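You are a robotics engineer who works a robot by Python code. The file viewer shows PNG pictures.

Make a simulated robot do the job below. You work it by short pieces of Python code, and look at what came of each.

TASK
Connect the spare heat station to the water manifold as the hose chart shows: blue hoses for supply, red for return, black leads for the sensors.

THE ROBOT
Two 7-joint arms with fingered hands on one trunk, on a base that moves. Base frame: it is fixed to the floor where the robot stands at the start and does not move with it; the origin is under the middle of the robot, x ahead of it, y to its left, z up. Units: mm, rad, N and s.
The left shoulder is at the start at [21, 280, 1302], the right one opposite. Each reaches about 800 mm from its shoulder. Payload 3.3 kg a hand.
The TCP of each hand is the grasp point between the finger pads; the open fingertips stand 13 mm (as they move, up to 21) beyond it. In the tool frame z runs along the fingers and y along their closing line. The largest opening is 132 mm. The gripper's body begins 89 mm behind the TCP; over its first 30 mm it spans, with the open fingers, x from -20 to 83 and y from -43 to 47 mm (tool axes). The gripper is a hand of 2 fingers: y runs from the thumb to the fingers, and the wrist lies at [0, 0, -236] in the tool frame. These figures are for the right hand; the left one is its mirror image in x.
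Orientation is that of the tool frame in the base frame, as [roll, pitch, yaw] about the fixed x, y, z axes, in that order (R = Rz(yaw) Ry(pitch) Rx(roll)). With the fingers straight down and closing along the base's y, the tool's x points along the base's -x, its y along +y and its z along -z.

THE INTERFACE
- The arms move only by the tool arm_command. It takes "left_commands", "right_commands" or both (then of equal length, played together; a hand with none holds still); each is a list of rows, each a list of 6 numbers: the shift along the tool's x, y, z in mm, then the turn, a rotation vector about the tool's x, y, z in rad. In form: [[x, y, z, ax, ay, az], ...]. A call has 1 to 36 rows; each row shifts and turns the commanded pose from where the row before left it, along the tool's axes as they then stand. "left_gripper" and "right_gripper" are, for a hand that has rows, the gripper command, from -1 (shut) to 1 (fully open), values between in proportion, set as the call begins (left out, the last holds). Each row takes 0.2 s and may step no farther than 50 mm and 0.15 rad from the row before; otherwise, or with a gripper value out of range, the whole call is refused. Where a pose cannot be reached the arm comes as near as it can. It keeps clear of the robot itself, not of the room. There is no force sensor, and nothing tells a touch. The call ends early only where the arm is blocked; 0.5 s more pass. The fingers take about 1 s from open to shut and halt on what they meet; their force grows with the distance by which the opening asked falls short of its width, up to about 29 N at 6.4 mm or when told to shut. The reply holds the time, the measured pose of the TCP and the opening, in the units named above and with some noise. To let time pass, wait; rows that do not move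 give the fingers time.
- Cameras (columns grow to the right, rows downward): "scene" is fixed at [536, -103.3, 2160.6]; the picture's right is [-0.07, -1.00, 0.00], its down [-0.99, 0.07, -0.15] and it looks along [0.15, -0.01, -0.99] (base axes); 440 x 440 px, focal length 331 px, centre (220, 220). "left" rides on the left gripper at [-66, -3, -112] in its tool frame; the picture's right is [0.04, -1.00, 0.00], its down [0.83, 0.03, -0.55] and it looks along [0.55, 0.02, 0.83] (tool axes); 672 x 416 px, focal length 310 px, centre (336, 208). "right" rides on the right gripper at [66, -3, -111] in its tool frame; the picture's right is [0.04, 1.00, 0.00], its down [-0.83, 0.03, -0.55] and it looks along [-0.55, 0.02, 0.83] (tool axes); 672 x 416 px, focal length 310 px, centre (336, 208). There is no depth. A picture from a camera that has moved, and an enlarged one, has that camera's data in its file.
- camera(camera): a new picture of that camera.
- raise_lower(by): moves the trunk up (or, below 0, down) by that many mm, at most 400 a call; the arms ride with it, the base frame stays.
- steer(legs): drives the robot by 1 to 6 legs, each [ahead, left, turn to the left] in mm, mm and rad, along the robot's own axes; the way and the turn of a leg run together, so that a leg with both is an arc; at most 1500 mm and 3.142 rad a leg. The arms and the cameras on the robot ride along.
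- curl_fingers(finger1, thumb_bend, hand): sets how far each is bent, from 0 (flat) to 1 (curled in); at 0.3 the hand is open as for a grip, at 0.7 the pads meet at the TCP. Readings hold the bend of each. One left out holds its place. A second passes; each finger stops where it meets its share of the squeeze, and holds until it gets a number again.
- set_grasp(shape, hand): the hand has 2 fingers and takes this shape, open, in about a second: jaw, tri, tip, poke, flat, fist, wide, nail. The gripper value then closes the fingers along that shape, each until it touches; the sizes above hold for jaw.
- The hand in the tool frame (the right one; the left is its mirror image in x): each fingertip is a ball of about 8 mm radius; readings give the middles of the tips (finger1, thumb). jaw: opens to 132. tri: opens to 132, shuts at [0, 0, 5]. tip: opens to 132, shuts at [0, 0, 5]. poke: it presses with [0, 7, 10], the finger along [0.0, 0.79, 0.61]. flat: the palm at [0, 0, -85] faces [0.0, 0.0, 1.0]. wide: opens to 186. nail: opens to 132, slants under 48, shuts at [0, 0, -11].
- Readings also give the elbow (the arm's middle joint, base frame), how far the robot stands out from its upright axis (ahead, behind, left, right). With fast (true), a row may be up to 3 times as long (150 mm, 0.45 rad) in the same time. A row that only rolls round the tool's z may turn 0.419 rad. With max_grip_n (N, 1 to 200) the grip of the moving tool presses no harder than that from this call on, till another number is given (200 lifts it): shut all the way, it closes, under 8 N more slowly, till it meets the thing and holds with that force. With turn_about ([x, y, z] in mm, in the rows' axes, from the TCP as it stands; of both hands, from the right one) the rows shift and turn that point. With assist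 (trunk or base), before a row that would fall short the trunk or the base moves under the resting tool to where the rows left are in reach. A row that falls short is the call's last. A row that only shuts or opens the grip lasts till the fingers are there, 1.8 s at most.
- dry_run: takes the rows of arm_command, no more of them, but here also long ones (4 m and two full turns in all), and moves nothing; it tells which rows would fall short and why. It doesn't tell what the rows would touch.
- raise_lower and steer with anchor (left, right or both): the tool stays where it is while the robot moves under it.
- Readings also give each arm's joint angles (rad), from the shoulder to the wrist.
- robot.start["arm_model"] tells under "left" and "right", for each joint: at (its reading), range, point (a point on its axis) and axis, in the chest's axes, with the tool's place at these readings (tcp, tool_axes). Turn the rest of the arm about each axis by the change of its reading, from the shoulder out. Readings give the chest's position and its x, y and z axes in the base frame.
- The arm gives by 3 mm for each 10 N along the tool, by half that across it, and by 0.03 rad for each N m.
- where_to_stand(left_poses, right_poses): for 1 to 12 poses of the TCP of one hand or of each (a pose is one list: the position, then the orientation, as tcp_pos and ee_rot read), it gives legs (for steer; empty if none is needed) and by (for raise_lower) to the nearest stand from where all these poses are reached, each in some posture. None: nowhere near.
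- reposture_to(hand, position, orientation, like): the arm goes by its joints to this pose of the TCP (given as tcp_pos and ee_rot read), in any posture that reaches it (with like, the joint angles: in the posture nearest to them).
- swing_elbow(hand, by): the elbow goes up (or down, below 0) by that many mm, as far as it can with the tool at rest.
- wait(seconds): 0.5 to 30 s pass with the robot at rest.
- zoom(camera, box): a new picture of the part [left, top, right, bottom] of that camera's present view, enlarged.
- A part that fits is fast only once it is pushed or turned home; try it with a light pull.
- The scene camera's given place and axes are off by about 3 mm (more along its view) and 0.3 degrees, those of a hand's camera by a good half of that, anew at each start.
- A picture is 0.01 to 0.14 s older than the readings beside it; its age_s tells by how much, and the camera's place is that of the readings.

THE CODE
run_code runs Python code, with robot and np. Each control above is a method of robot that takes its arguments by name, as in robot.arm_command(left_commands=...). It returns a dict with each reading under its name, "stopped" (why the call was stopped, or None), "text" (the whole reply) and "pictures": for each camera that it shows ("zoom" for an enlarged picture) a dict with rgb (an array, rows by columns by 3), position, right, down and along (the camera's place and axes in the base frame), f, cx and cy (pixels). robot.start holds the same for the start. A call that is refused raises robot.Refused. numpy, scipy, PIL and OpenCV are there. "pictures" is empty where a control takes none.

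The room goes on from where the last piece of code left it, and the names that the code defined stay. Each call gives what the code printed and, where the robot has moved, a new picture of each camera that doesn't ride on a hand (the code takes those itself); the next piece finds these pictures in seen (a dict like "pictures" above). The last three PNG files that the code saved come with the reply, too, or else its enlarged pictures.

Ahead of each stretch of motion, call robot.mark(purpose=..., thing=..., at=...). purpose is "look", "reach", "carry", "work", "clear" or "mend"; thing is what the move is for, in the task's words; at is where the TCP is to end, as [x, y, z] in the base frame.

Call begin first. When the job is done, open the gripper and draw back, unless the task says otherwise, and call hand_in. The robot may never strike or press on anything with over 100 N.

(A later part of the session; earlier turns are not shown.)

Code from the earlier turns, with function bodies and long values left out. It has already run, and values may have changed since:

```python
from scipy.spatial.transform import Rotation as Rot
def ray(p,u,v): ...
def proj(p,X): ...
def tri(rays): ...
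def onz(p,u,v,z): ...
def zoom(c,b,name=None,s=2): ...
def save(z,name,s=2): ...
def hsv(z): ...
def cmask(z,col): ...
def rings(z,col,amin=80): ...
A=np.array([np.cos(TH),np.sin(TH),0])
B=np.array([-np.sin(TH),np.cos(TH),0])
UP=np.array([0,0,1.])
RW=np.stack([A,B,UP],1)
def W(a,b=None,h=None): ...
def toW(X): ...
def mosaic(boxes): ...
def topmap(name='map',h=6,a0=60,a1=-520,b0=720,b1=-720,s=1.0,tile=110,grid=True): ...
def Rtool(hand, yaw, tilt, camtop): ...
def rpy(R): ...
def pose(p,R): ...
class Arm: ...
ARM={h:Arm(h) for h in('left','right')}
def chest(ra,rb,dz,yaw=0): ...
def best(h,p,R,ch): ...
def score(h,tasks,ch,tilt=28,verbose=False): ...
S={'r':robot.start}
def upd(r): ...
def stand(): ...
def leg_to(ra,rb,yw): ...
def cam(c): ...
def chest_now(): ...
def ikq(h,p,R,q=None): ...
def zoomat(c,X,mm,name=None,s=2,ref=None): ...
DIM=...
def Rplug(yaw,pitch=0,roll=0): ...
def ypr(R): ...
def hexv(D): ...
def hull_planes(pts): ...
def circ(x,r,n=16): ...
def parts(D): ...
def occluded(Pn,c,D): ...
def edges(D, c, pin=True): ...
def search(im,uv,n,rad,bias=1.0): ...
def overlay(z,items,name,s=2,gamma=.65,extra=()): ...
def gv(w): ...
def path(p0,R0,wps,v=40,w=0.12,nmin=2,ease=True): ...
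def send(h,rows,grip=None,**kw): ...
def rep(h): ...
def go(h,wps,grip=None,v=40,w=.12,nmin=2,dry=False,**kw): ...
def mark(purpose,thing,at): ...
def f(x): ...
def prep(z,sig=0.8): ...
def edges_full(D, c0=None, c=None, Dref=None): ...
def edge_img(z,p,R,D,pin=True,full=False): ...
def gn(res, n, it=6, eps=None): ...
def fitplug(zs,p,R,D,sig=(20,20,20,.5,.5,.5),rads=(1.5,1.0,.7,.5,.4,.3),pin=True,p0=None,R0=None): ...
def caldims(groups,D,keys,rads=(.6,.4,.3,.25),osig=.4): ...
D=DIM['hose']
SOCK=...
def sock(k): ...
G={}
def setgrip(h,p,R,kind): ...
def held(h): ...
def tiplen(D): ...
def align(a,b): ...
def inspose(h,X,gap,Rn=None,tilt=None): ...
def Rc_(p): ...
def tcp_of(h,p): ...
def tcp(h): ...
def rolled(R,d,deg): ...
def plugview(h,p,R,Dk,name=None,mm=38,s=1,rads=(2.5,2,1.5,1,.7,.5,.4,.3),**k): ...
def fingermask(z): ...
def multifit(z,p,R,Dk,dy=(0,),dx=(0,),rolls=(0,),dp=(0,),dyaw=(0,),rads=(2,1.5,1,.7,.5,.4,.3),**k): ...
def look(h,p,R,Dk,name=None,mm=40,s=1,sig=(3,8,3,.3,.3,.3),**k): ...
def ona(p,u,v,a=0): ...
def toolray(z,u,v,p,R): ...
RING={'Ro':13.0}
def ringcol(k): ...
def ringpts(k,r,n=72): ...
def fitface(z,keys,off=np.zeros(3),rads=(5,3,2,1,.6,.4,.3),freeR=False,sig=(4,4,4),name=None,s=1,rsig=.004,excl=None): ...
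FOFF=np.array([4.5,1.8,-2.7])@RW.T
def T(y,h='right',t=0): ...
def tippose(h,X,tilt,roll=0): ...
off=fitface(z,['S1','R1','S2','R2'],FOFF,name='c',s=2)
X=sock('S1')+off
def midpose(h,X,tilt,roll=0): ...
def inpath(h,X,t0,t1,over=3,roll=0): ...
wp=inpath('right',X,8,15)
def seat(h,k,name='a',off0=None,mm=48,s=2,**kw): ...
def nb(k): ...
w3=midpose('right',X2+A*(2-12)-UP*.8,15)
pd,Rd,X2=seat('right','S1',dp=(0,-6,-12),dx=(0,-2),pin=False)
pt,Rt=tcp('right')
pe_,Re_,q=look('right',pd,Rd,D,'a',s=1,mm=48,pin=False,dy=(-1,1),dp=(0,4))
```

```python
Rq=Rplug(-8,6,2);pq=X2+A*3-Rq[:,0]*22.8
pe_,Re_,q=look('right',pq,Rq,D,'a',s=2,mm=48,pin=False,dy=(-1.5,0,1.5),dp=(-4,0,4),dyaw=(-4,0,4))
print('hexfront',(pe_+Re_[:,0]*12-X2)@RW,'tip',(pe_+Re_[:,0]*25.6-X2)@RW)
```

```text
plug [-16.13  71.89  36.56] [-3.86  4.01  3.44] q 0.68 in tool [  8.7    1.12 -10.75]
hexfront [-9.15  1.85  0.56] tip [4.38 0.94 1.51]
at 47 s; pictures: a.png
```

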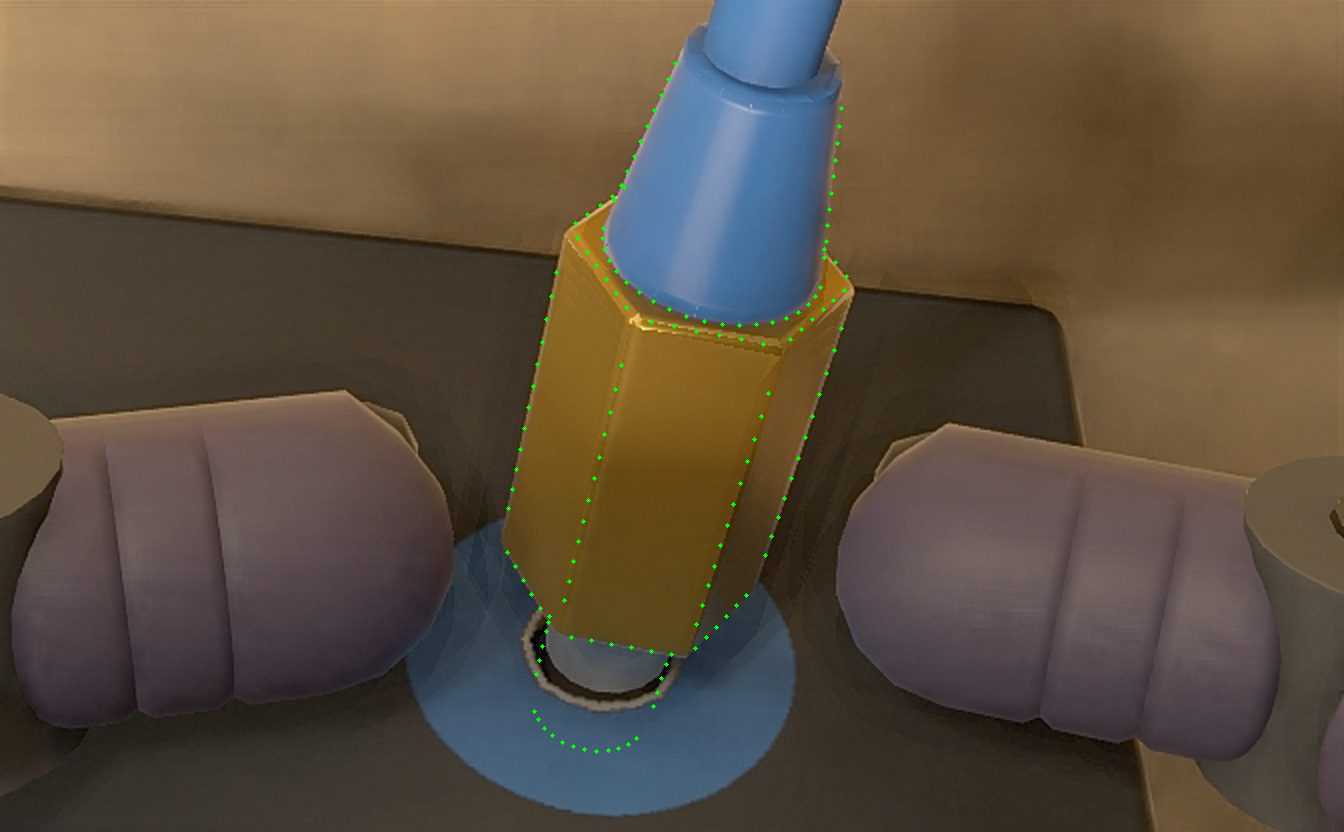

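```python
Rq=Rplug(-3.5,4,0);pq=X2+np.array([5.3,-.1,.3])@RW.T-Rq[:,0]*25.6
Rg=T(-1.5,t=3);pin=pq-Rq[:,0]*5.5
pg=pin-Rg@[0,-0.6,-7.6]
go('right',[(pg,Rg)],v=7)
pt,Rt=tcp('right');print('pinch pt in tool',Rt.T@(pin-pt))
```

```text
rows 4 err [ 2.51 -1.47 -0.02] [-0.05  0.11 -0.19]
right tcpW [-17.78  70.14  27.35] w 22.9 q [ 1.48  0.5  -2.38  0.38 -1.    0.7   0.54] t 47.9
pinch pt in tool [ 2.56  0.79 -7.75]
at 48 s; pictures: scene
```

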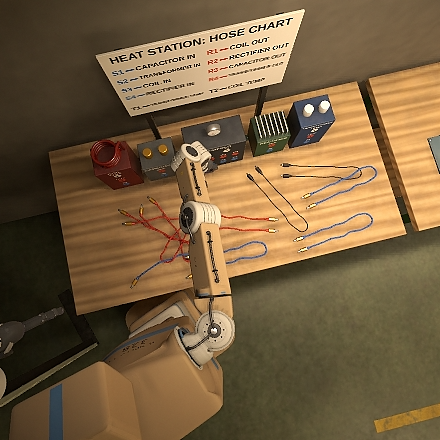

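```python
go('right',[(pg,Rg)],v=7,nmin=1)
send('right',[[0]*6]*2,grip=0,max_grip_n=25)
pf,Rf,q=look('right',pq,Rq,D,'a',s=2,mm=48,pin=False,dy=(-1.5,0,1.5),dp=(-3,1),dyaw=(0,4));rep('right')
print('hexfront',(pf+Rf[:,0]*12-X2)@RW,'tip',(pf+Rf[:,0]*25.6-X2)@RW)
```

```text
rows 2 err [-1.25 -0.31 -0.44] [-0.15  0.12 -0.12]
right tcpW [-21.53  71.31  26.94] w 22.9 q [ 1.48  0.52 -2.3   0.4  -1.06  0.63  0.49] t 48.8
plug [-15.3   71.08  35.68] [-3.52  5.3   2.65] q 0.63 in tool [-7.08 -1.37 -7.05]
right tcpW [-21.98  72.63  28.28] w 8.2 q [ 1.49  0.52 -2.29  0.4  -1.06  0.62  0.49] t 50.4
hexfront [-8.34  1.11 -0.05] tip [5.17 0.28 1.21]
at 50 s; pictures: scene, a.png
```

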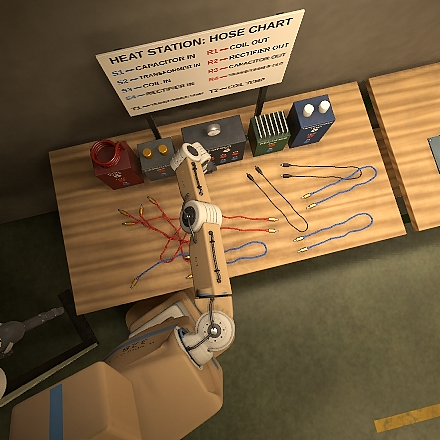

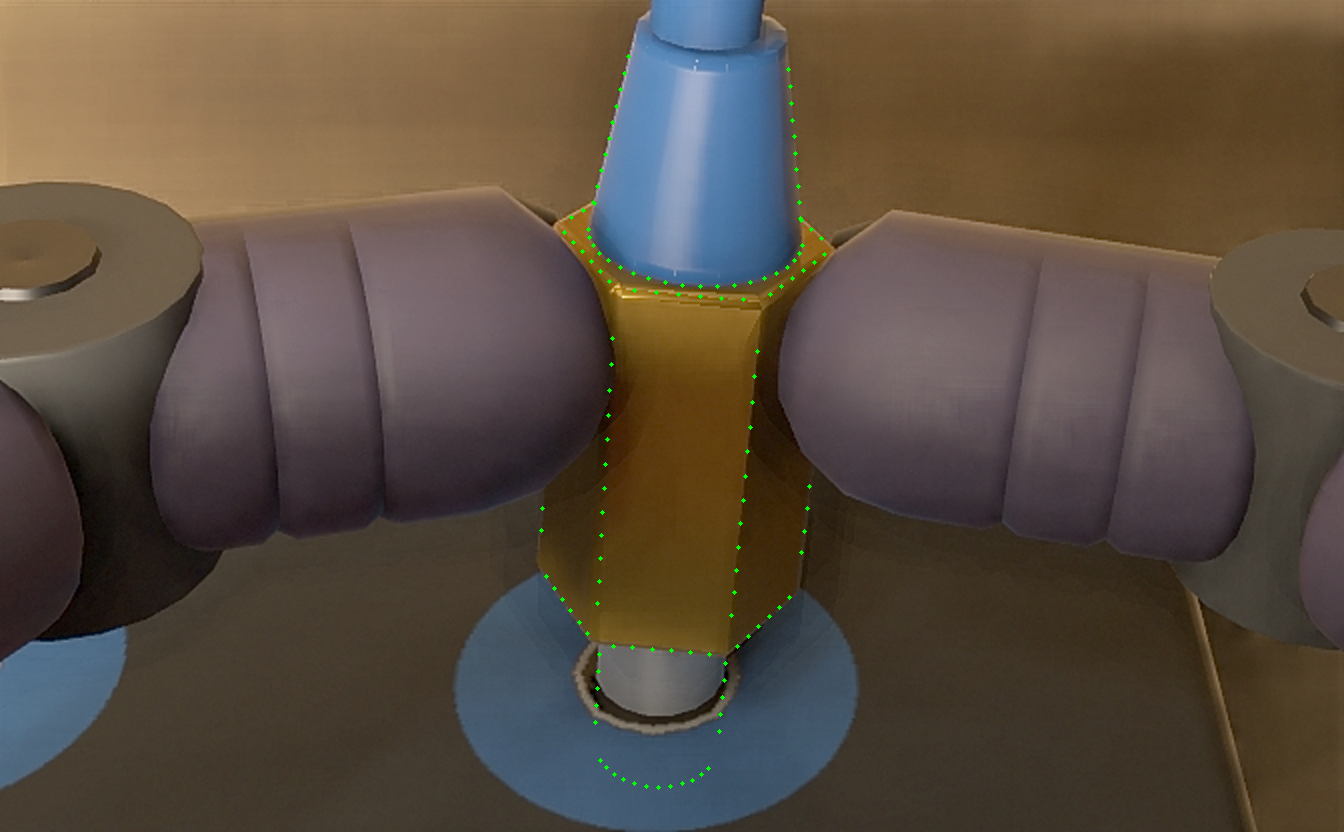

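```python
setgrip('right',pf,Rf,'hose')
pt,Rt=tcp('right');pv=W(-21.6,71.4,27.0)
gp=np.array([0,G['right']['p'][1],G['right']['p'][2]])
R1=T(0,t=1.5);R2=T(0,t=6)
w1=(X2+A*(-27.3)+UP*.4-R1@gp,R1,2);w2=(X2+A*(-21)+UP*.3-R1@gp,R1,3);w3=(X2+A*(-19+3)-R2@gp,R2,3)
mark('work','blue hose into S1',w3[0])
rows=path(pv,Rt,[w1,w2,w3],w=.04);print(robot.dry_run(right_commands=rows)['text'])
send('right',rows);rep('right');print(toW(w3[0]),S['r']['right_fingertips'])
pd,Rd,X3=seat('right','S1',dp=(0,-6),dx=(0,-3),pin=False)
```

```text
every row is in reach
right fingertips at the last pose, as now bent (base frame): [[915.0, -41.0, 926.0], [919.0, -65.0, 926.0]]
right tcpW [-15.87  70.5   28.27] w 6.7 q [ 1.46  0.53 -2.15  0.36 -1.1   0.52  0.36] t 52.2
[-10.3   70.6   29.82] [[-0.8, 10.8, -10.7], [-0.2, -13.5, -10.1]]
face S1 off [ 4.02  0.01 -3.69] rot [-0.05  0.06 -0.11] Ro 12.6 n 131 inl 0.99
plug [-13.24  69.23  35.88] [-0.33  2.64  1.35] q 0.67 in tool [-3.33 -1.26 -7.33]
tip-hole [8.31 0.07 0.75] hexfront-hole [-5.27  0.15  0.12]
at 52 s; pictures: scene, a.png
```

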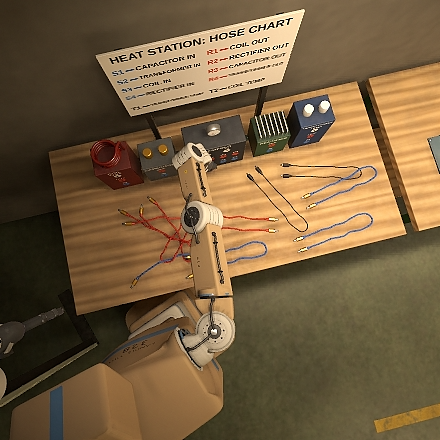

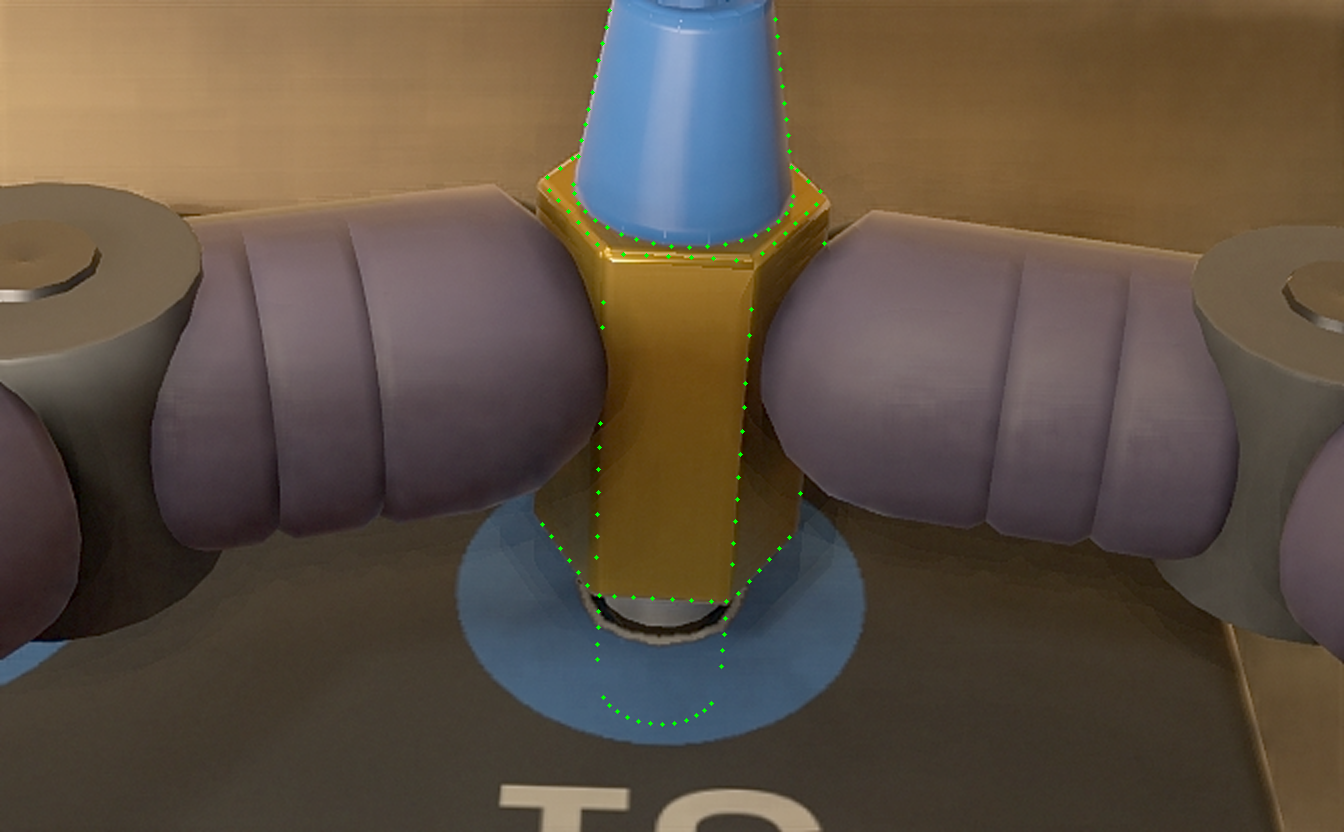

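```python
mark('mend','blue hose into S1',tcp('right')[0]-A*17)
pt,Rt=tcp('right')
send('right',path(pt,Rt,[(pt-A*4-UP*1,Rt)],nmin=1,ease=False))
send('right',[[0]*6],grip=21);rep('right')
pe_,Re_,q=look('right',pd,Rd,D,None,mm=48,pin=False,dy=(-1,1),dp=(0,3),dyaw=(0,-3))
print('hexfront',(pe_+Re_[:,0]*12-X3)@RW)
Rg=T(0,t=12);pin=pe_-Re_[:,0]*(12+8.5);pg=pin-Rg@[0,-0.8,-10.5]
go('right',[(pg,Rg)],v=8)
pe_,Re_,q=look('right',pe_,Re_,D,'a',s=2,mm=55,pin=False)
```

```text
right tcpW [-13.32  69.81  30.05] w 21.6 q [ 1.46  0.59 -1.98  0.42 -1.15  0.36  0.3 ] t 54.2
plug [-13.36  69.42  37.97] [-1.35  1.24  1.95] q 0.66 in tool [-0.83 -0.33 -7.88]
hexfront [-5.38  0.12  1.92]
rows 4 err [-2.18  0.34 -0.86] [-0.3   0.07  0.02]
right tcpW [-33.85  71.04  26.4 ] w 21.6 q [ 1.37  0.91 -1.59  1.04 -1.16 -0.12  0.47] t 55.2
plug [-14.06  69.61  36.24] [-1.54  1.69  1.5 ] q 0.65 in tool [-21.4   -1.5   -5.53]
at 55 s; pictures: scene, a.png
```

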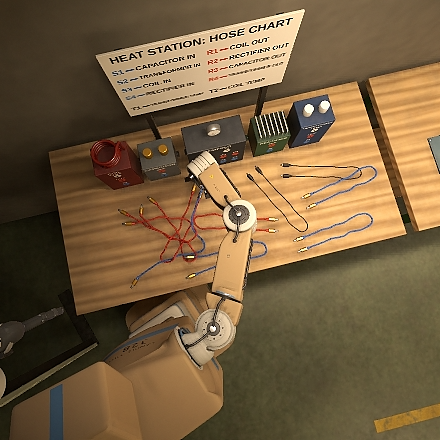

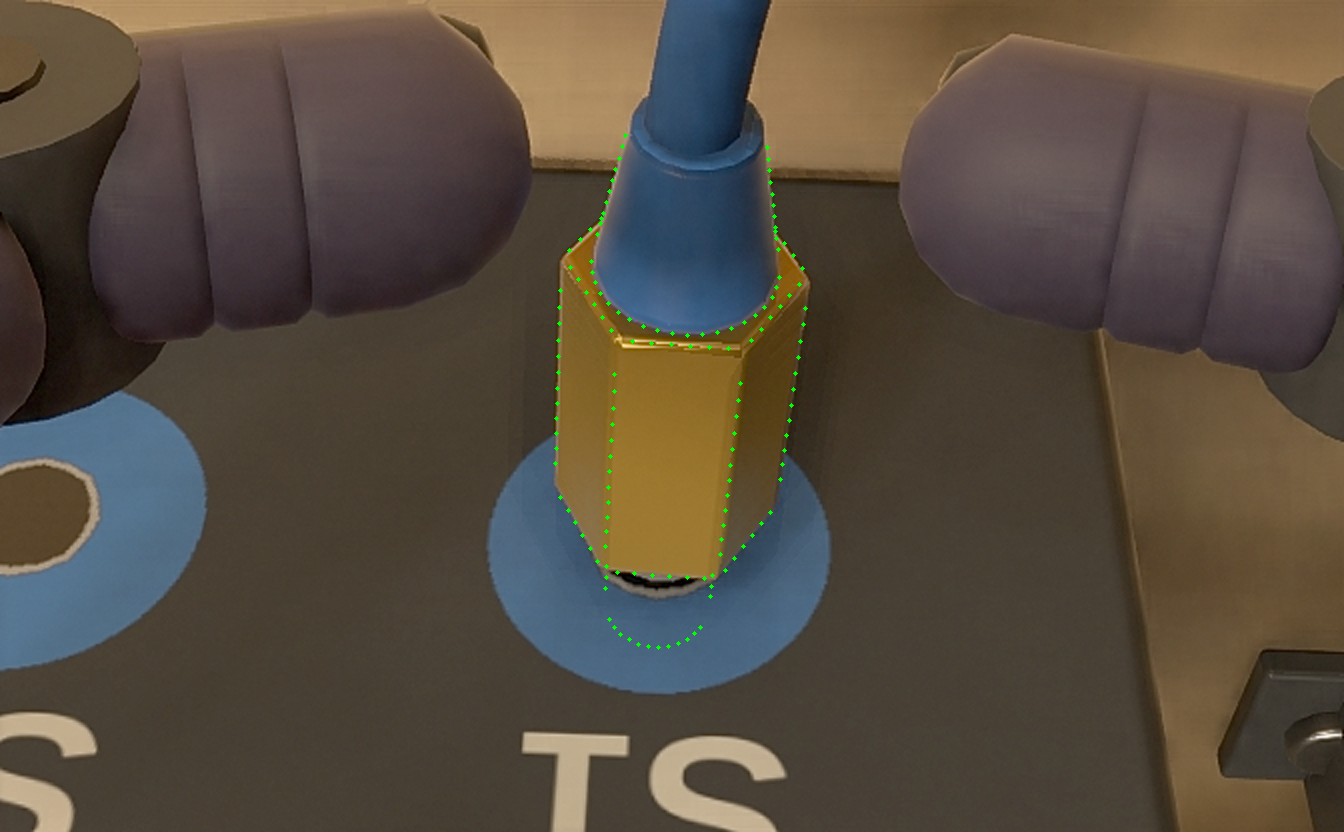

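```python
send('right',[[0]*6],grip=0,max_grip_n=25);rep('right');print(S['r']['right_fingertips'])
pe_,Re_,q=look('right',pe_,Re_,D,'a',s=1,mm=55,pin=False,dy=(-1,1))
pt,Rt=tcp('right');mark('work','blue hose into S1',pt+A*8)
go('right',[(pt+A*12,Rt)],v=3);print(S['r']['right_fingertips'])
setgrip('right',pe_+A*4,Re_,'hose')
pd,Rd,X3=seat('right','S1','b',mm=55,dx=(0,-2,2),pin=False)
```

```text
right tcpW [-34.35  71.77  28.16] w 2.4 q [ 1.37  0.91 -1.59  1.03 -1.16 -0.11  0.46] t 56.7
[[-0.5, 7.6, -10.5], [0.5, -10.7, -11.9]]
plug [-15.4   69.89  38.47] [-1.72  1.24  1.52] q 0.63 in tool [-20.66  -1.92  -6.2 ]
rows 6 err [-9.94 -0.08 -3.26] [-0.29  0.56  0.07]
right tcpW [-32.3   71.69  24.9 ] w 2.0 q [ 1.37  0.86 -1.61  0.94 -1.16 -0.08  0.42] t 58.4
[[-0.5, 7.6, -10.5], [-0.2, -10.1, -11.8]]
face S1 off [ 4.13  0.84 -3.48] rot [-0.02  0.09 -0.08] Ro 12.6 n 154 inl 0.98
plug [-14.84  70.5   37.19] [-1.82  2.97  2.07] q 0.62 in tool [-19.52  -1.31  -8.63]
tip-hole [ 6.58 -0.15  2.  ] hexfront-hole [-6.99  0.28  1.3 ]
at 58 s; pictures: scene, a.png, b.png
```

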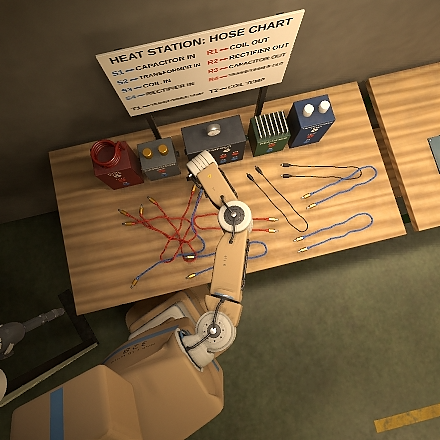

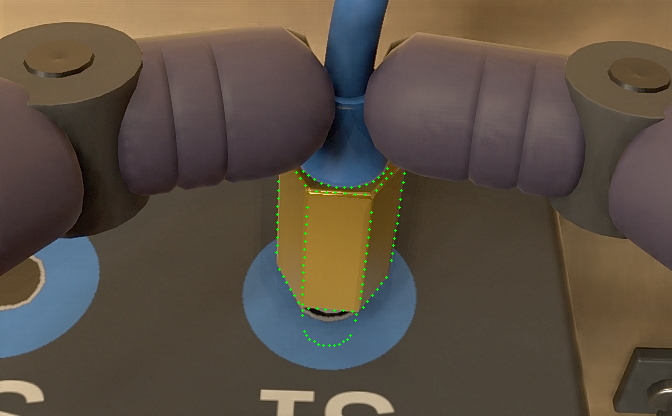

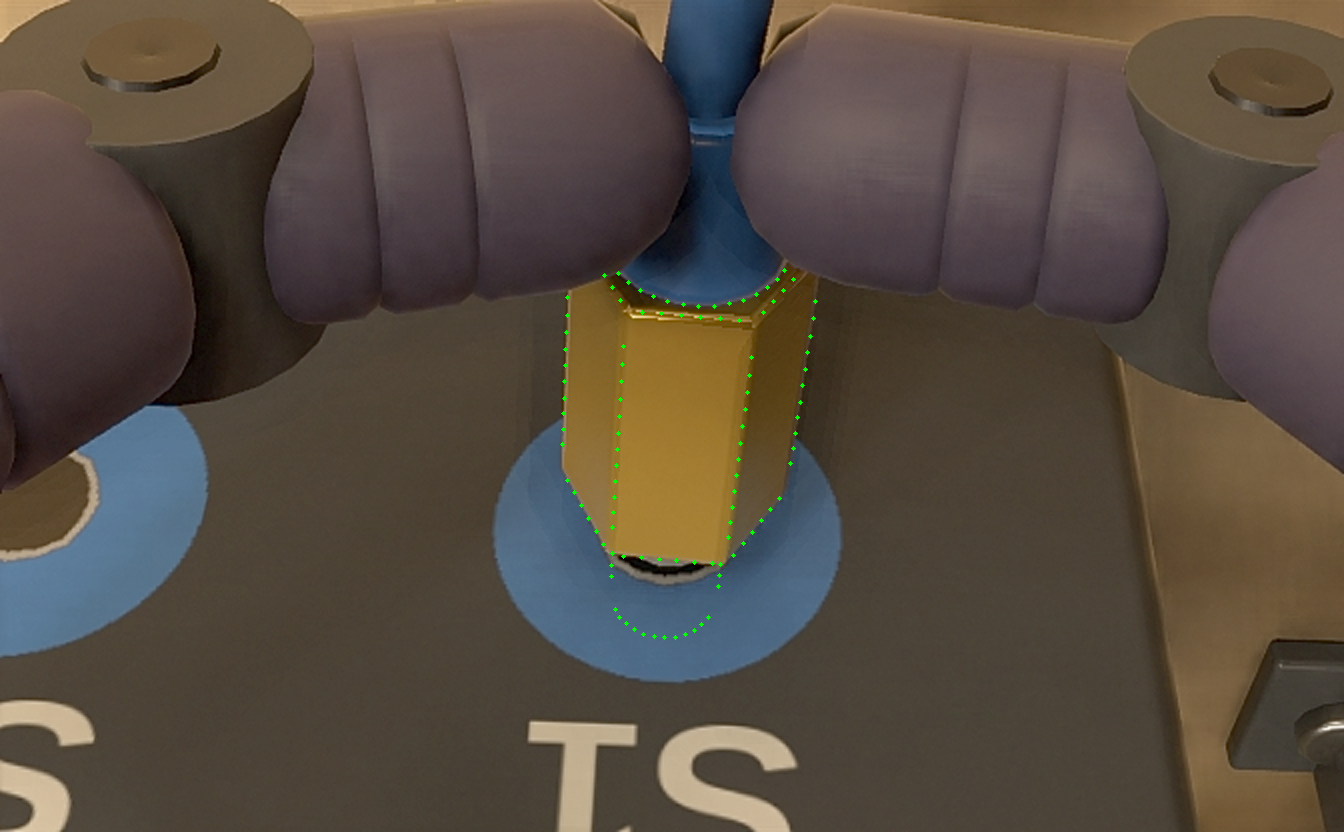

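```python
for k in['robot x, y, heading','chest position','chest axes','right_tcp_pos','right_elbow','trunk travel left (down, up)']: print(k,S['r'][k])
c,Rc=chest_now();pf_,Rf_,_=ARM['right'].fk(np.array(S['r']['right_joint angles']));print(toW(c+Rc@pf_),toW(tcp('right')[0]))
z=zoomat('right',X3,30);overlay(z,[],'a',gamma=.6)
_=zoomat('scene',X3,200,'b')
```

```text
robot x, y, heading [224.2, 147.9, 0.532]
chest position [229.1, 150.0, 1300.4]
chest axes [[0.8638, 0.5038, -0.0063], [-0.5038, 0.8638, 0.0007], [0.0058, 0.0026, 1.0]]
right_tcp_pos [898.6, -53.8, 909.8]
right_elbow [667.1, -153.1, 1257.8]
trunk travel left (down, up) [-583.0, 178.0]
[-33.19  70.45  26.06] [-32.3   71.69  24.9 ]
at 58 s; pictures: a.png, b.png
```

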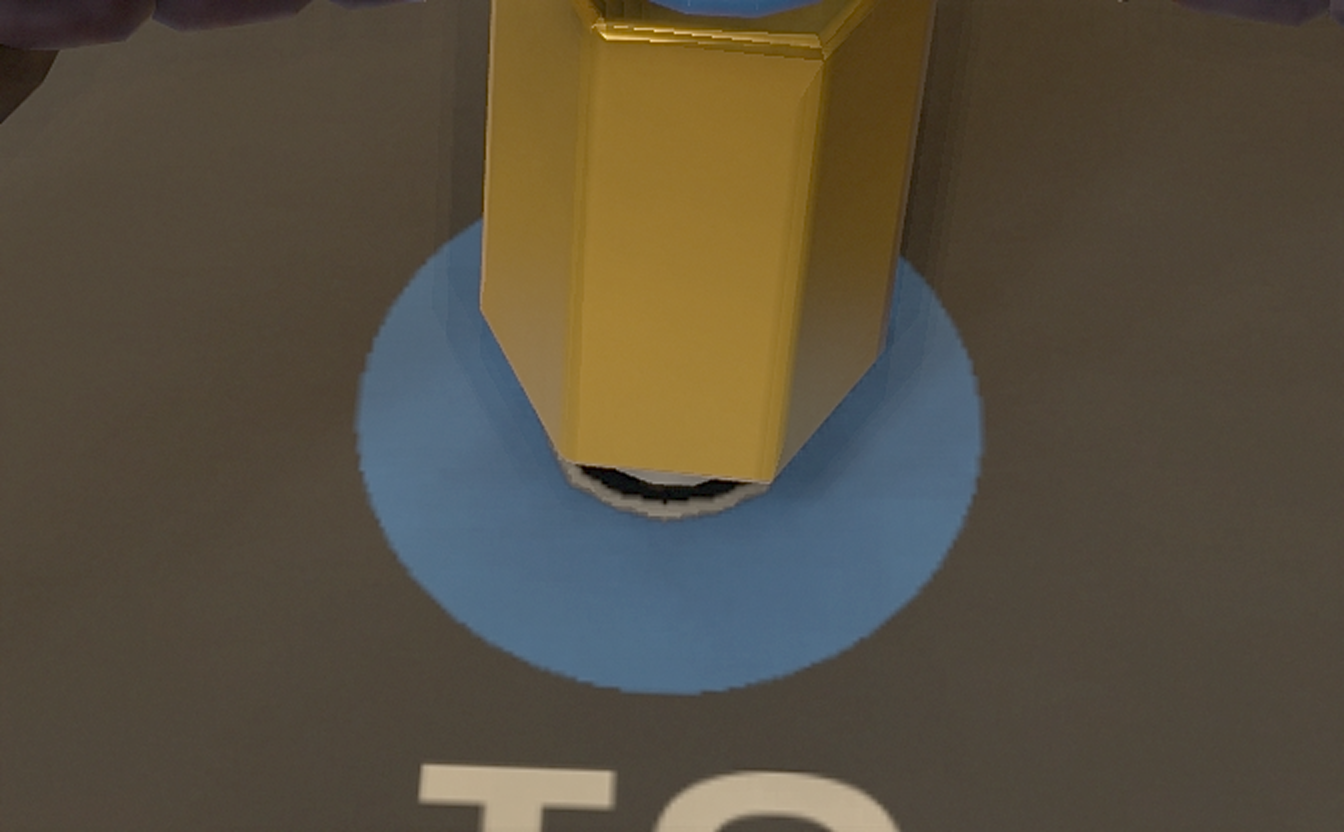

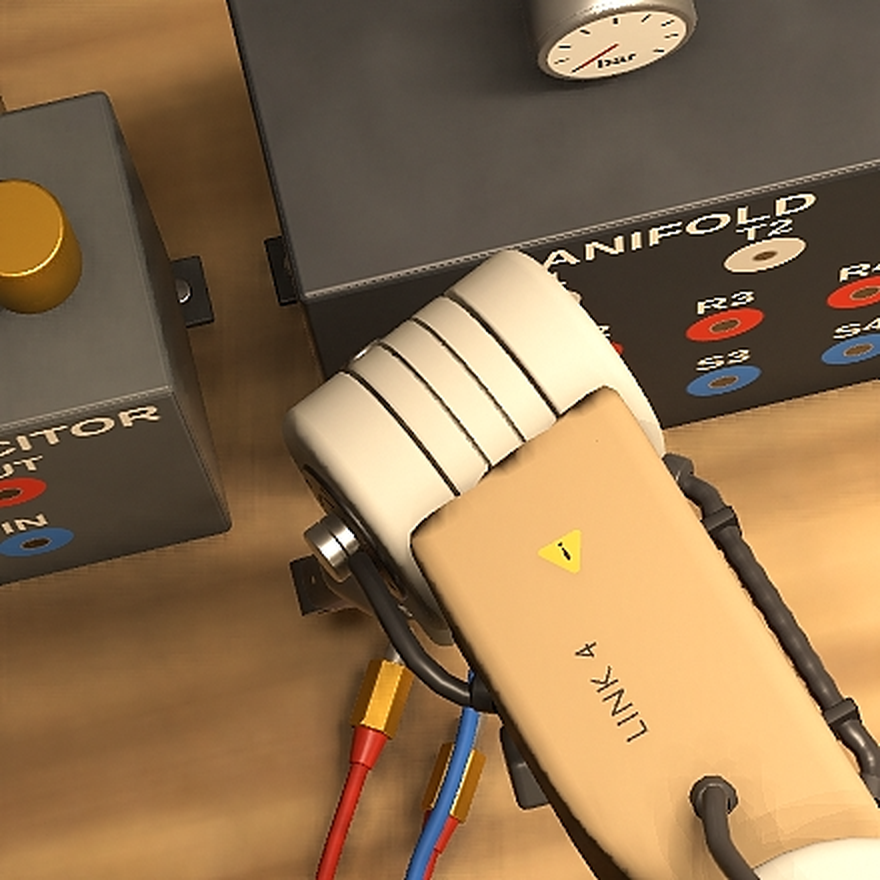

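```python
def nudge(h,da,db,dh,n=2,dt=0,dyaw=0):
    pt,Rt=tcp(h);R2=Rot.from_rotvec(-B*np.radians(dt)+UP*np.radians(dyaw)).as_matrix()@Rt
    return send(h,path(pt,Rt,[(pt+RW@[da,db,dh],R2)],nmin=n,ease=False))
def depth(h,name=None,mm=50,s=1,p=None,R=None,**k):
    if p is None: p,R=S['plug']
    p,R,q=look(h,p,R,DIM[G[h]['kind']],name,s=s,mm=mm,pin=False,dx=(0,2,4),**k);S['plug']=(p,R)
    # hex front taken onto the hole's height along the view ray, which removes the fit's depth error
    c=cam(h)['position'];f=p+R[:,0]*DIM[G[h]['kind']]['L']/2;d=f-c;f2=c+d*(S['X'][2]-c[2])/d[2]
    print('hexfront',(f-S['X'])@RW,'gap',round(float((S['X']-f2)@A),2),'tcp',toW(tcp(h)[0]),'chest',S['r']['chest position'])
    return float((S['X']-f2)@A)
S['plug']=(pd,Rd);S['X']=W(4.5,69.4,36.7)
nudge('right',-2.5,-0.5,2.5,n=3);depth('right','a')
```

```text
plug [-10.85  70.66  37.27] [-1.93  0.82  2.26] q 0.65 in tool [-19.35  -1.31  -8.12]
hexfront [-3.36  0.86  0.74] gap 2.35 tcp [-28.23  71.88  25.47] chest [230.3, 150.2, 1301.0]
at 59 s; pictures: scene, a.png
```

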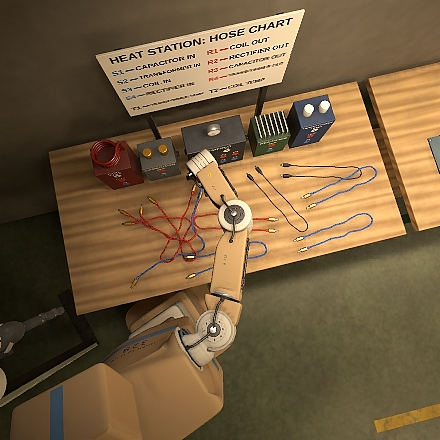

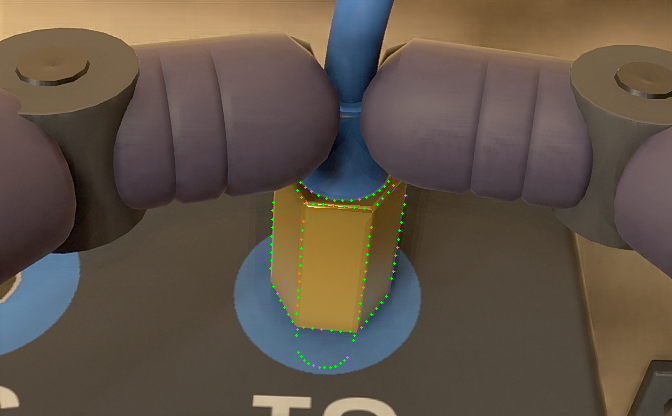

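```python
nudge('right',3,-1.0,0.8,n=3);depth('right','a',s=2)
```

```text
plug [-9.36 70.41 39.4 ] [-0.98 -0.99  2.25] q 0.6 in tool [-19.46  -0.92  -7.45]
hexfront [-1.86  0.81  2.49] gap -1.5 tcp [-27.01  71.24  28.32] chest [231.2, 149.5, 1300.7]
at 60 s; pictures: scene, a.png
```

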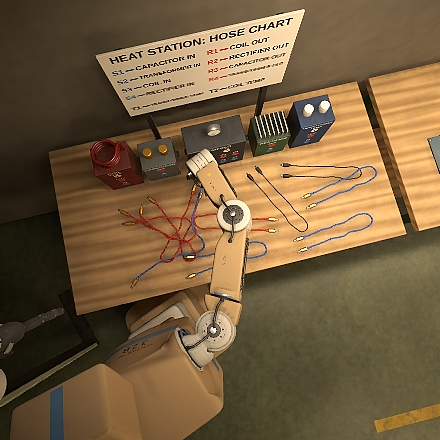

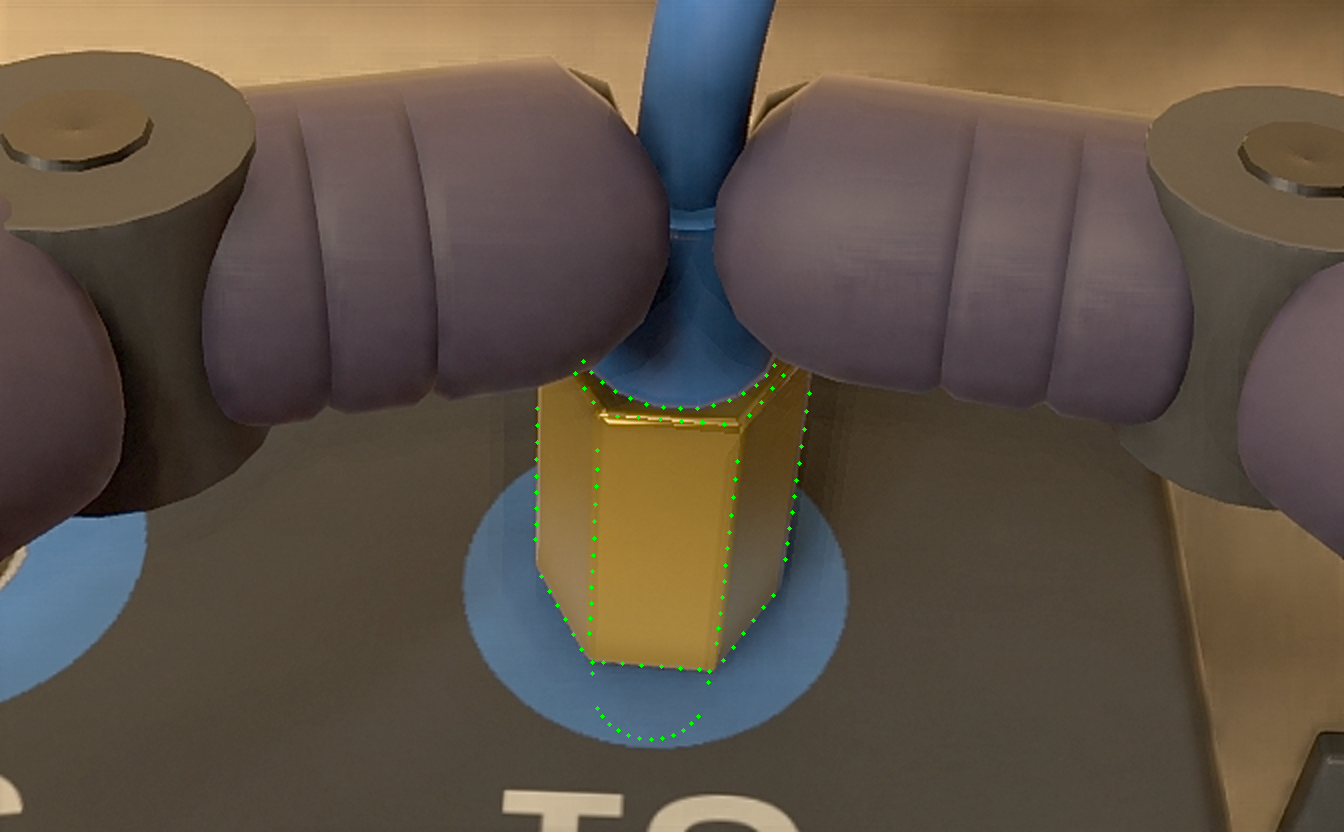

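```python
def measure(h,k,p,R,name=None,s=2,pin=False,mm=50,**kw):
    Dk=DIM[G[h]['kind']]
    z=zoomat(h,sock(k)+FOFF+UP*22,95);o=fitface(z,nb(k),FOFF,rads=(4,3,2,1,.6,.4,.3));X=sock(k)+o
    p,R,q=look(h,p,R,Dk,None,mm=mm,pin=pin,**kw)
    c=z['position'];f=p+R[:,0]*Dk['L']/2;t=p+R[:,0]*tiplen(Dk);d=f-c;f2=c+d*(X[2]-c[2])/d[2]
    print('tip-hole',(t-X)@RW,'hexfront-hole',(f-X)@RW,'gap(on axis)',round(float((X-f2)@A),2))
    if name:
        z=zoomat(h,(p+X)/2,max(50,np.linalg.norm(p-X)+25));overlay(z,[(p,R,Dk)],name,s=s,extra=[X+RING['Ro']*ringpts(k,1)[1],X])
    S['plug']=(p,R);S['X']=X;S['q']=q
    return p,R,X
_=measure('right','S1',*S['plug'],name='a')
```

```text
face S1 off [ 5.7   1.12 -2.97] rot [ 0.06  0.13 -0.09] Ro 12.6 n 149 inl 1.0
plug [-9.24 70.41 39.32] [-0.95 -0.93  2.36] q 0.65 in tool [-19.56  -0.93  -7.35]
tip-hole [10.65 -0.14  1.88] hexfront-hole [-2.94  0.09  2.1 ] gap(on axis) 0.11
at 60 s; pictures: a.png
```

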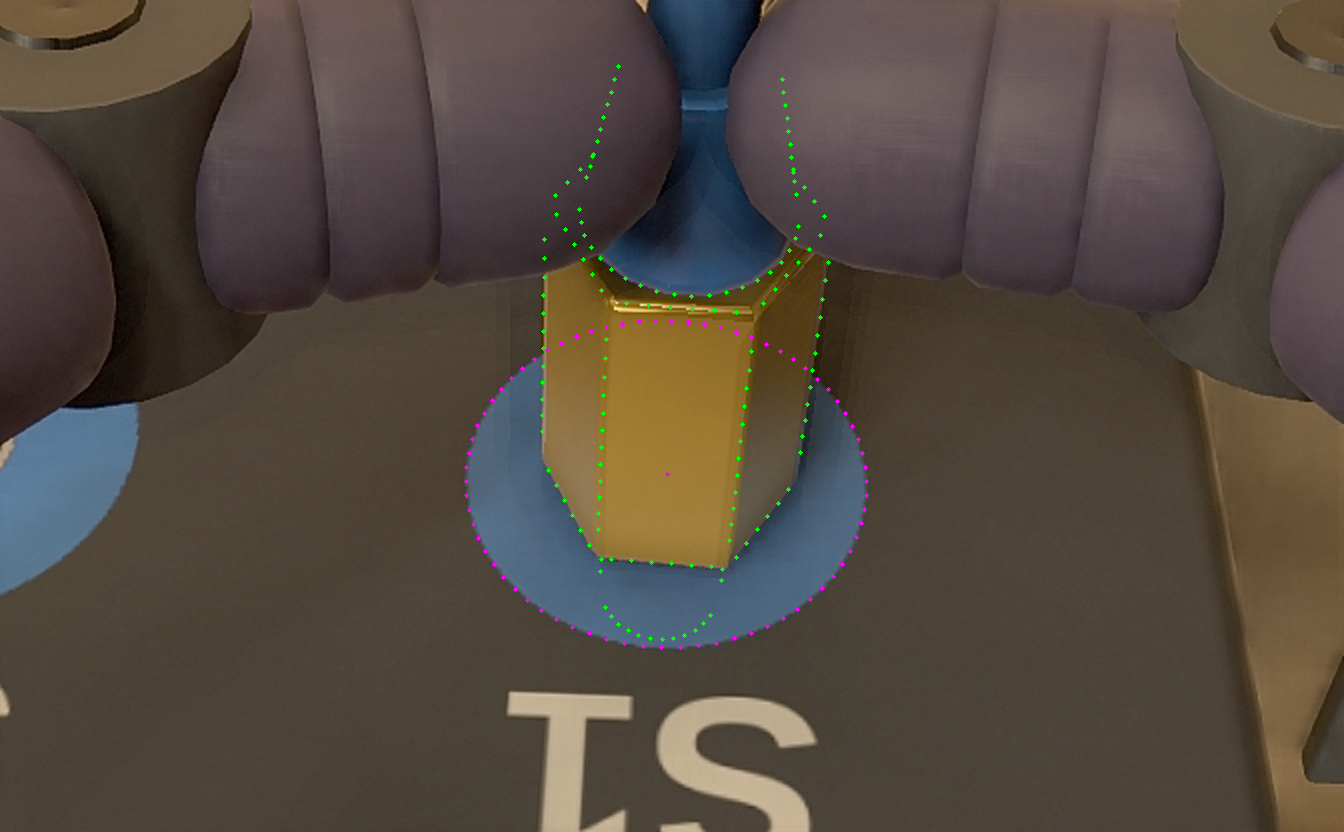

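```python
mark('work','light pull on blue hose in S1',tcp('right')[0]-A*3)
pt,Rt=tcp('right')
send('right',path(pt,Rt,[(pt-A*4,Rt)],nmin=2,ease=False),grip=0,max_grip_n=4)
send('right',path(pt,Rt,[(pt-A*4,Rt)],nmin=2,ease=False));rep('right')
_=measure('right','S1',*S['plug'],name='a',s=1)
_=topmap('b',a0=60,a1=-480,b0=620,b1=-140,s=1.8)
```

```text
right tcpW [-28.3   71.1   30.81] w 1.4 q [ 1.38  0.89 -1.59  0.99 -1.16 -0.1   0.44] t 62.1
face S1 off [ 4.77  0.78 -2.41] rot [ 0.09  0.09 -0.1 ] Ro 12.6 n 149 inl 1.0
plug [-10.27  70.04  39.87] [-0.91 -0.81  2.41] q 0.64 in tool [-19.51  -1.08  -5.14]
tip-hole [10.56 -0.14  1.92] hexfront-hole [-3.04  0.07  2.12] gap(on axis) 0.17
at 62 s; pictures: scene, a.png, b.png
```

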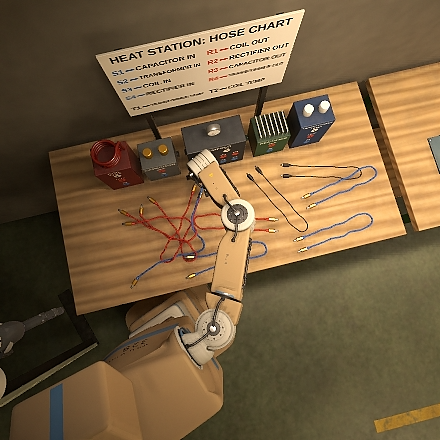

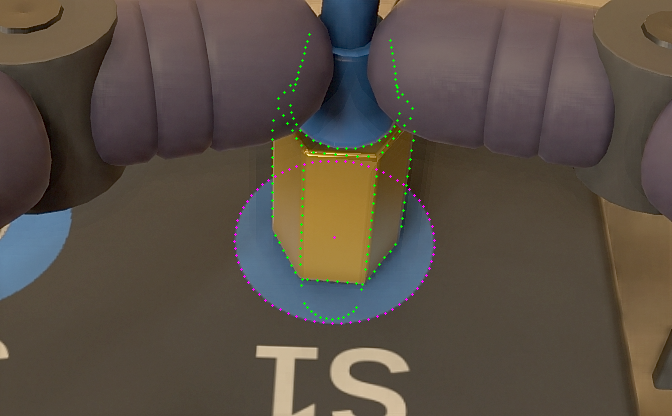

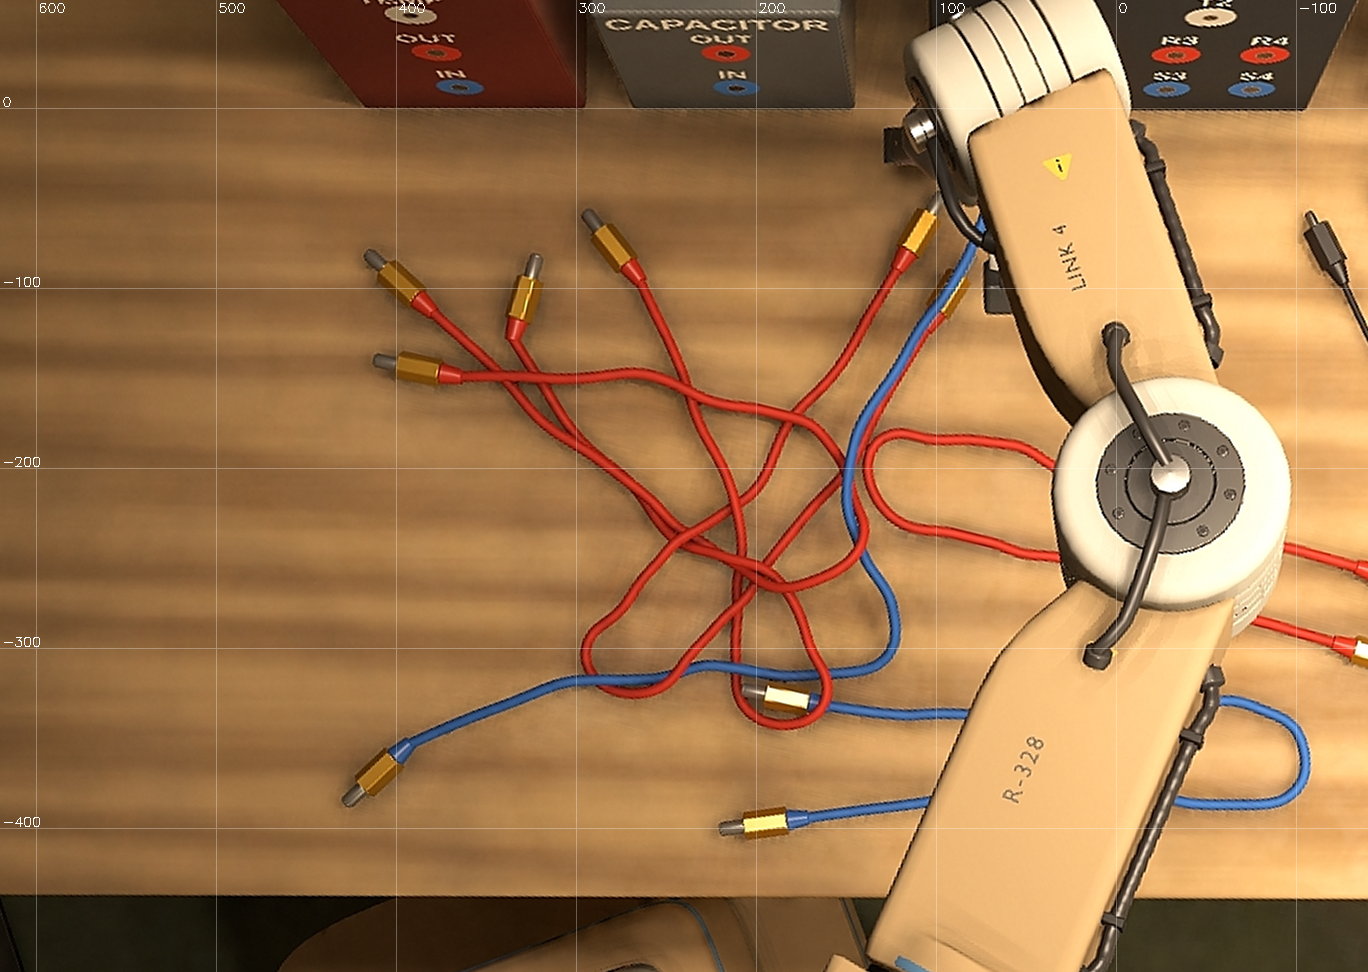

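```python
for k in('r','L','pr','b1','b2','pl'): 
    DIM['hose'][k]=round(DIM['hose'][k]*(1.012 if k in('r','pr','b1','b2') else 1.004),3)
D=DIM['hose'];print(D)
G1=[(-371,410,8,133),(-327,183,8,88),(-397,195,8,96),(-107,330,8,-10),(-145,387,8,82),(-70,108,8,-30)]+[(-18,b,30,0) for b in(-23,23,209,358)]+[(-18,358,140,0)]
for ra,rb,yw in [(-640,330,30),(-630,330,35),(-625,330,38),(-630,370,35),(-640,380,40),(-630,300,35)]:
    for dz in(0,-60):
        print('G1',ra,rb,yw,dz,score('right',G1,chest(ra,rb,dz,yw),tilt=2))
G2=[(-205,-314,8,100),(-247,-322,8,100),(-360,-237,8,96),(-404,-243,8,96),(-262,-155,8,-105),(-62,-262,8,75)]+[(-18,b,30,0) for b in(23,-69,-210,-360)]+[(-18,-360,140,0)]
for ra,rb,yw in [(-630,100,35),(-630,50,35),(-625,100,25),(-630,150,35),(-620,50,25)]:
    print('G2',ra,rb,yw,score('right',G2,chest(ra,rb,0,yw),tilt=2))
score('right',G1,chest(-630,350,0,35),tilt=2,verbose=True)
```

```text
{'r': 7.924, 'L': 24.096, 'pr': 3.967, 'pl': 13.654, 'pc': 1.0, 'b1': 5.981, 'b2': 4.048, 'bl': 11.5, 'bv': 0.4}
G1 -640 330 30 0 [ 0.36  0.07 -0.33  0.24  0.33  0.25  0.24  0.24  0.23 -0.95 -0.53]
G1 -640 330 30 -60 [ 0.38 -0.4  -1.26  0.25  0.32  0.17  0.12  0.15  0.2  -0.53 -0.91]
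G1 -630 330 35 0 [ 0.36 -0.13 -0.68  0.26  0.34  0.24  0.24  0.23  0.25  0.32  0.18]
G1 -630 330 35 -60 [ 0.39 -0.94 -1.87  0.26  0.32  0.12  0.05  0.08  0.2   0.18  0.16]
G1 -625 330 38 0 [ 0.36 -0.36 -0.88  0.26  0.34  0.24  0.25  0.23  0.24  0.2   0.19]
G1 -625 330 38 -60 [ 0.39 -1.26 -2.33  0.25  0.32  0.08  0.01  0.02  0.18  0.19  0.19]
G1 -630 370 35 0 [ 0.36 -0.29 -0.98  0.27  0.34  0.25  0.24  0.23  0.25  0.21  0.19]
G1 -630 370 35 -60 [ 0.28 -1.13 -2.73  0.25  0.32  0.09  0.03  0.05  0.18  0.2   0.19]
G1 -640 380 40 0 [ 0.31 -0.41 -2.05  0.26  0.33  0.29  0.27  0.25  0.23  0.23  0.19]
G1 -640 380 40 -60 [ 0.16 -1.27 -3.99  0.22  0.29  0.07  0.01  0.01  0.13  0.2   0.17]
G1 -630 300 35 0 [ 0.36  0.02 -0.39  0.25  0.33  0.24  0.23  0.23  0.25  0.04  0.12]
G1 -630 300 35 -60 [ 0.38 -0.69 -1.37  0.25  0.32  0.14  0.06  0.1   0.21  0.15 -0.08]
G2 -630 100 35 [ 0.63  0.51  0.03 -0.08 -0.49  0.35  0.24  0.24  0.23  0.27 -0.42]
G2 -630 50 35 [ 0.51  0.38 -0.34 -0.62 -0.99  0.33  0.22  0.25  0.23  0.24 -0.37]
G2 -625 100 25 [ 0.4   0.49  0.04 -0.17 -0.5   0.33  0.32  0.24  0.25  0.15  0.  ]
G2 -630 150 35 [ 0.64  0.54  0.15  0.11  0.03  0.37  0.25  0.24  0.24  0.17 -1.14]
G2 -620 50 25 [ 0.36  0.42 -0.21 -0.63 -0.92  0.33  0.07  0.23  0.25  0.26  0.06]
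(-371, 410, 8, 133) 0.36 [ 1.56  0.09 -2.05  2.02 -1.1  -0.22  0.17] [-217.  298.  401.]
(-327, 183, 8, 88) -0.22 [ 1.39  1.   -2.12  2.51 -1.2  -0.65  0.54] [-182.   39.  371.]
(-397, 195, 8, 96) -0.85 [ 1.45  0.28 -2.51  2.51 -1.15 -0.95  1.22] [-190.  239.  362.]
(-107, 330, 8, -10) 0.26 [ 1.48  0.63 -1.89  1.44 -1.2  -0.06  1.61] [-166.  152.  387.]
(-145, 387, 8, 82) 0.34 [ 1.52  0.48 -1.96  1.45 -1.13  0.    0.16] [-171.  194.  394.]
(-70, 108, 8, -30) 0.24 [ 1.3   1.24 -1.66  1.54 -1.22 -0.11  1.42] [-209.  -22.  383.]
(-18, -23, 30, 0) 0.24 [ 1.34  1.33 -1.68  1.02 -1.23  0.11  0.33] [-221.  -42.  393.]
(-18, 23, 30, 0) 0.23 [ 1.39  1.29 -1.71  1.14 -1.23  0.07  0.49] [-214.  -31.  394.]
(-18, 209, 30, 0) 0.25 [ 1.52  0.88 -1.87  1.2  -1.22  0.06  0.95] [-169.   79.  398.]
(-18, 358, 30, 0) 0.21 [ 1.48  0.33 -1.92  0.62 -1.26  0.22  0.96] [-185.  237.  383.]
(-18, 358, 140, 0) 0.18 [ 1.82  0.38 -2.18  0.92 -1.28  0.47  1.15] [-182.  218.  472.]
at 62 s; pictures: none, as the robot has not moved
```

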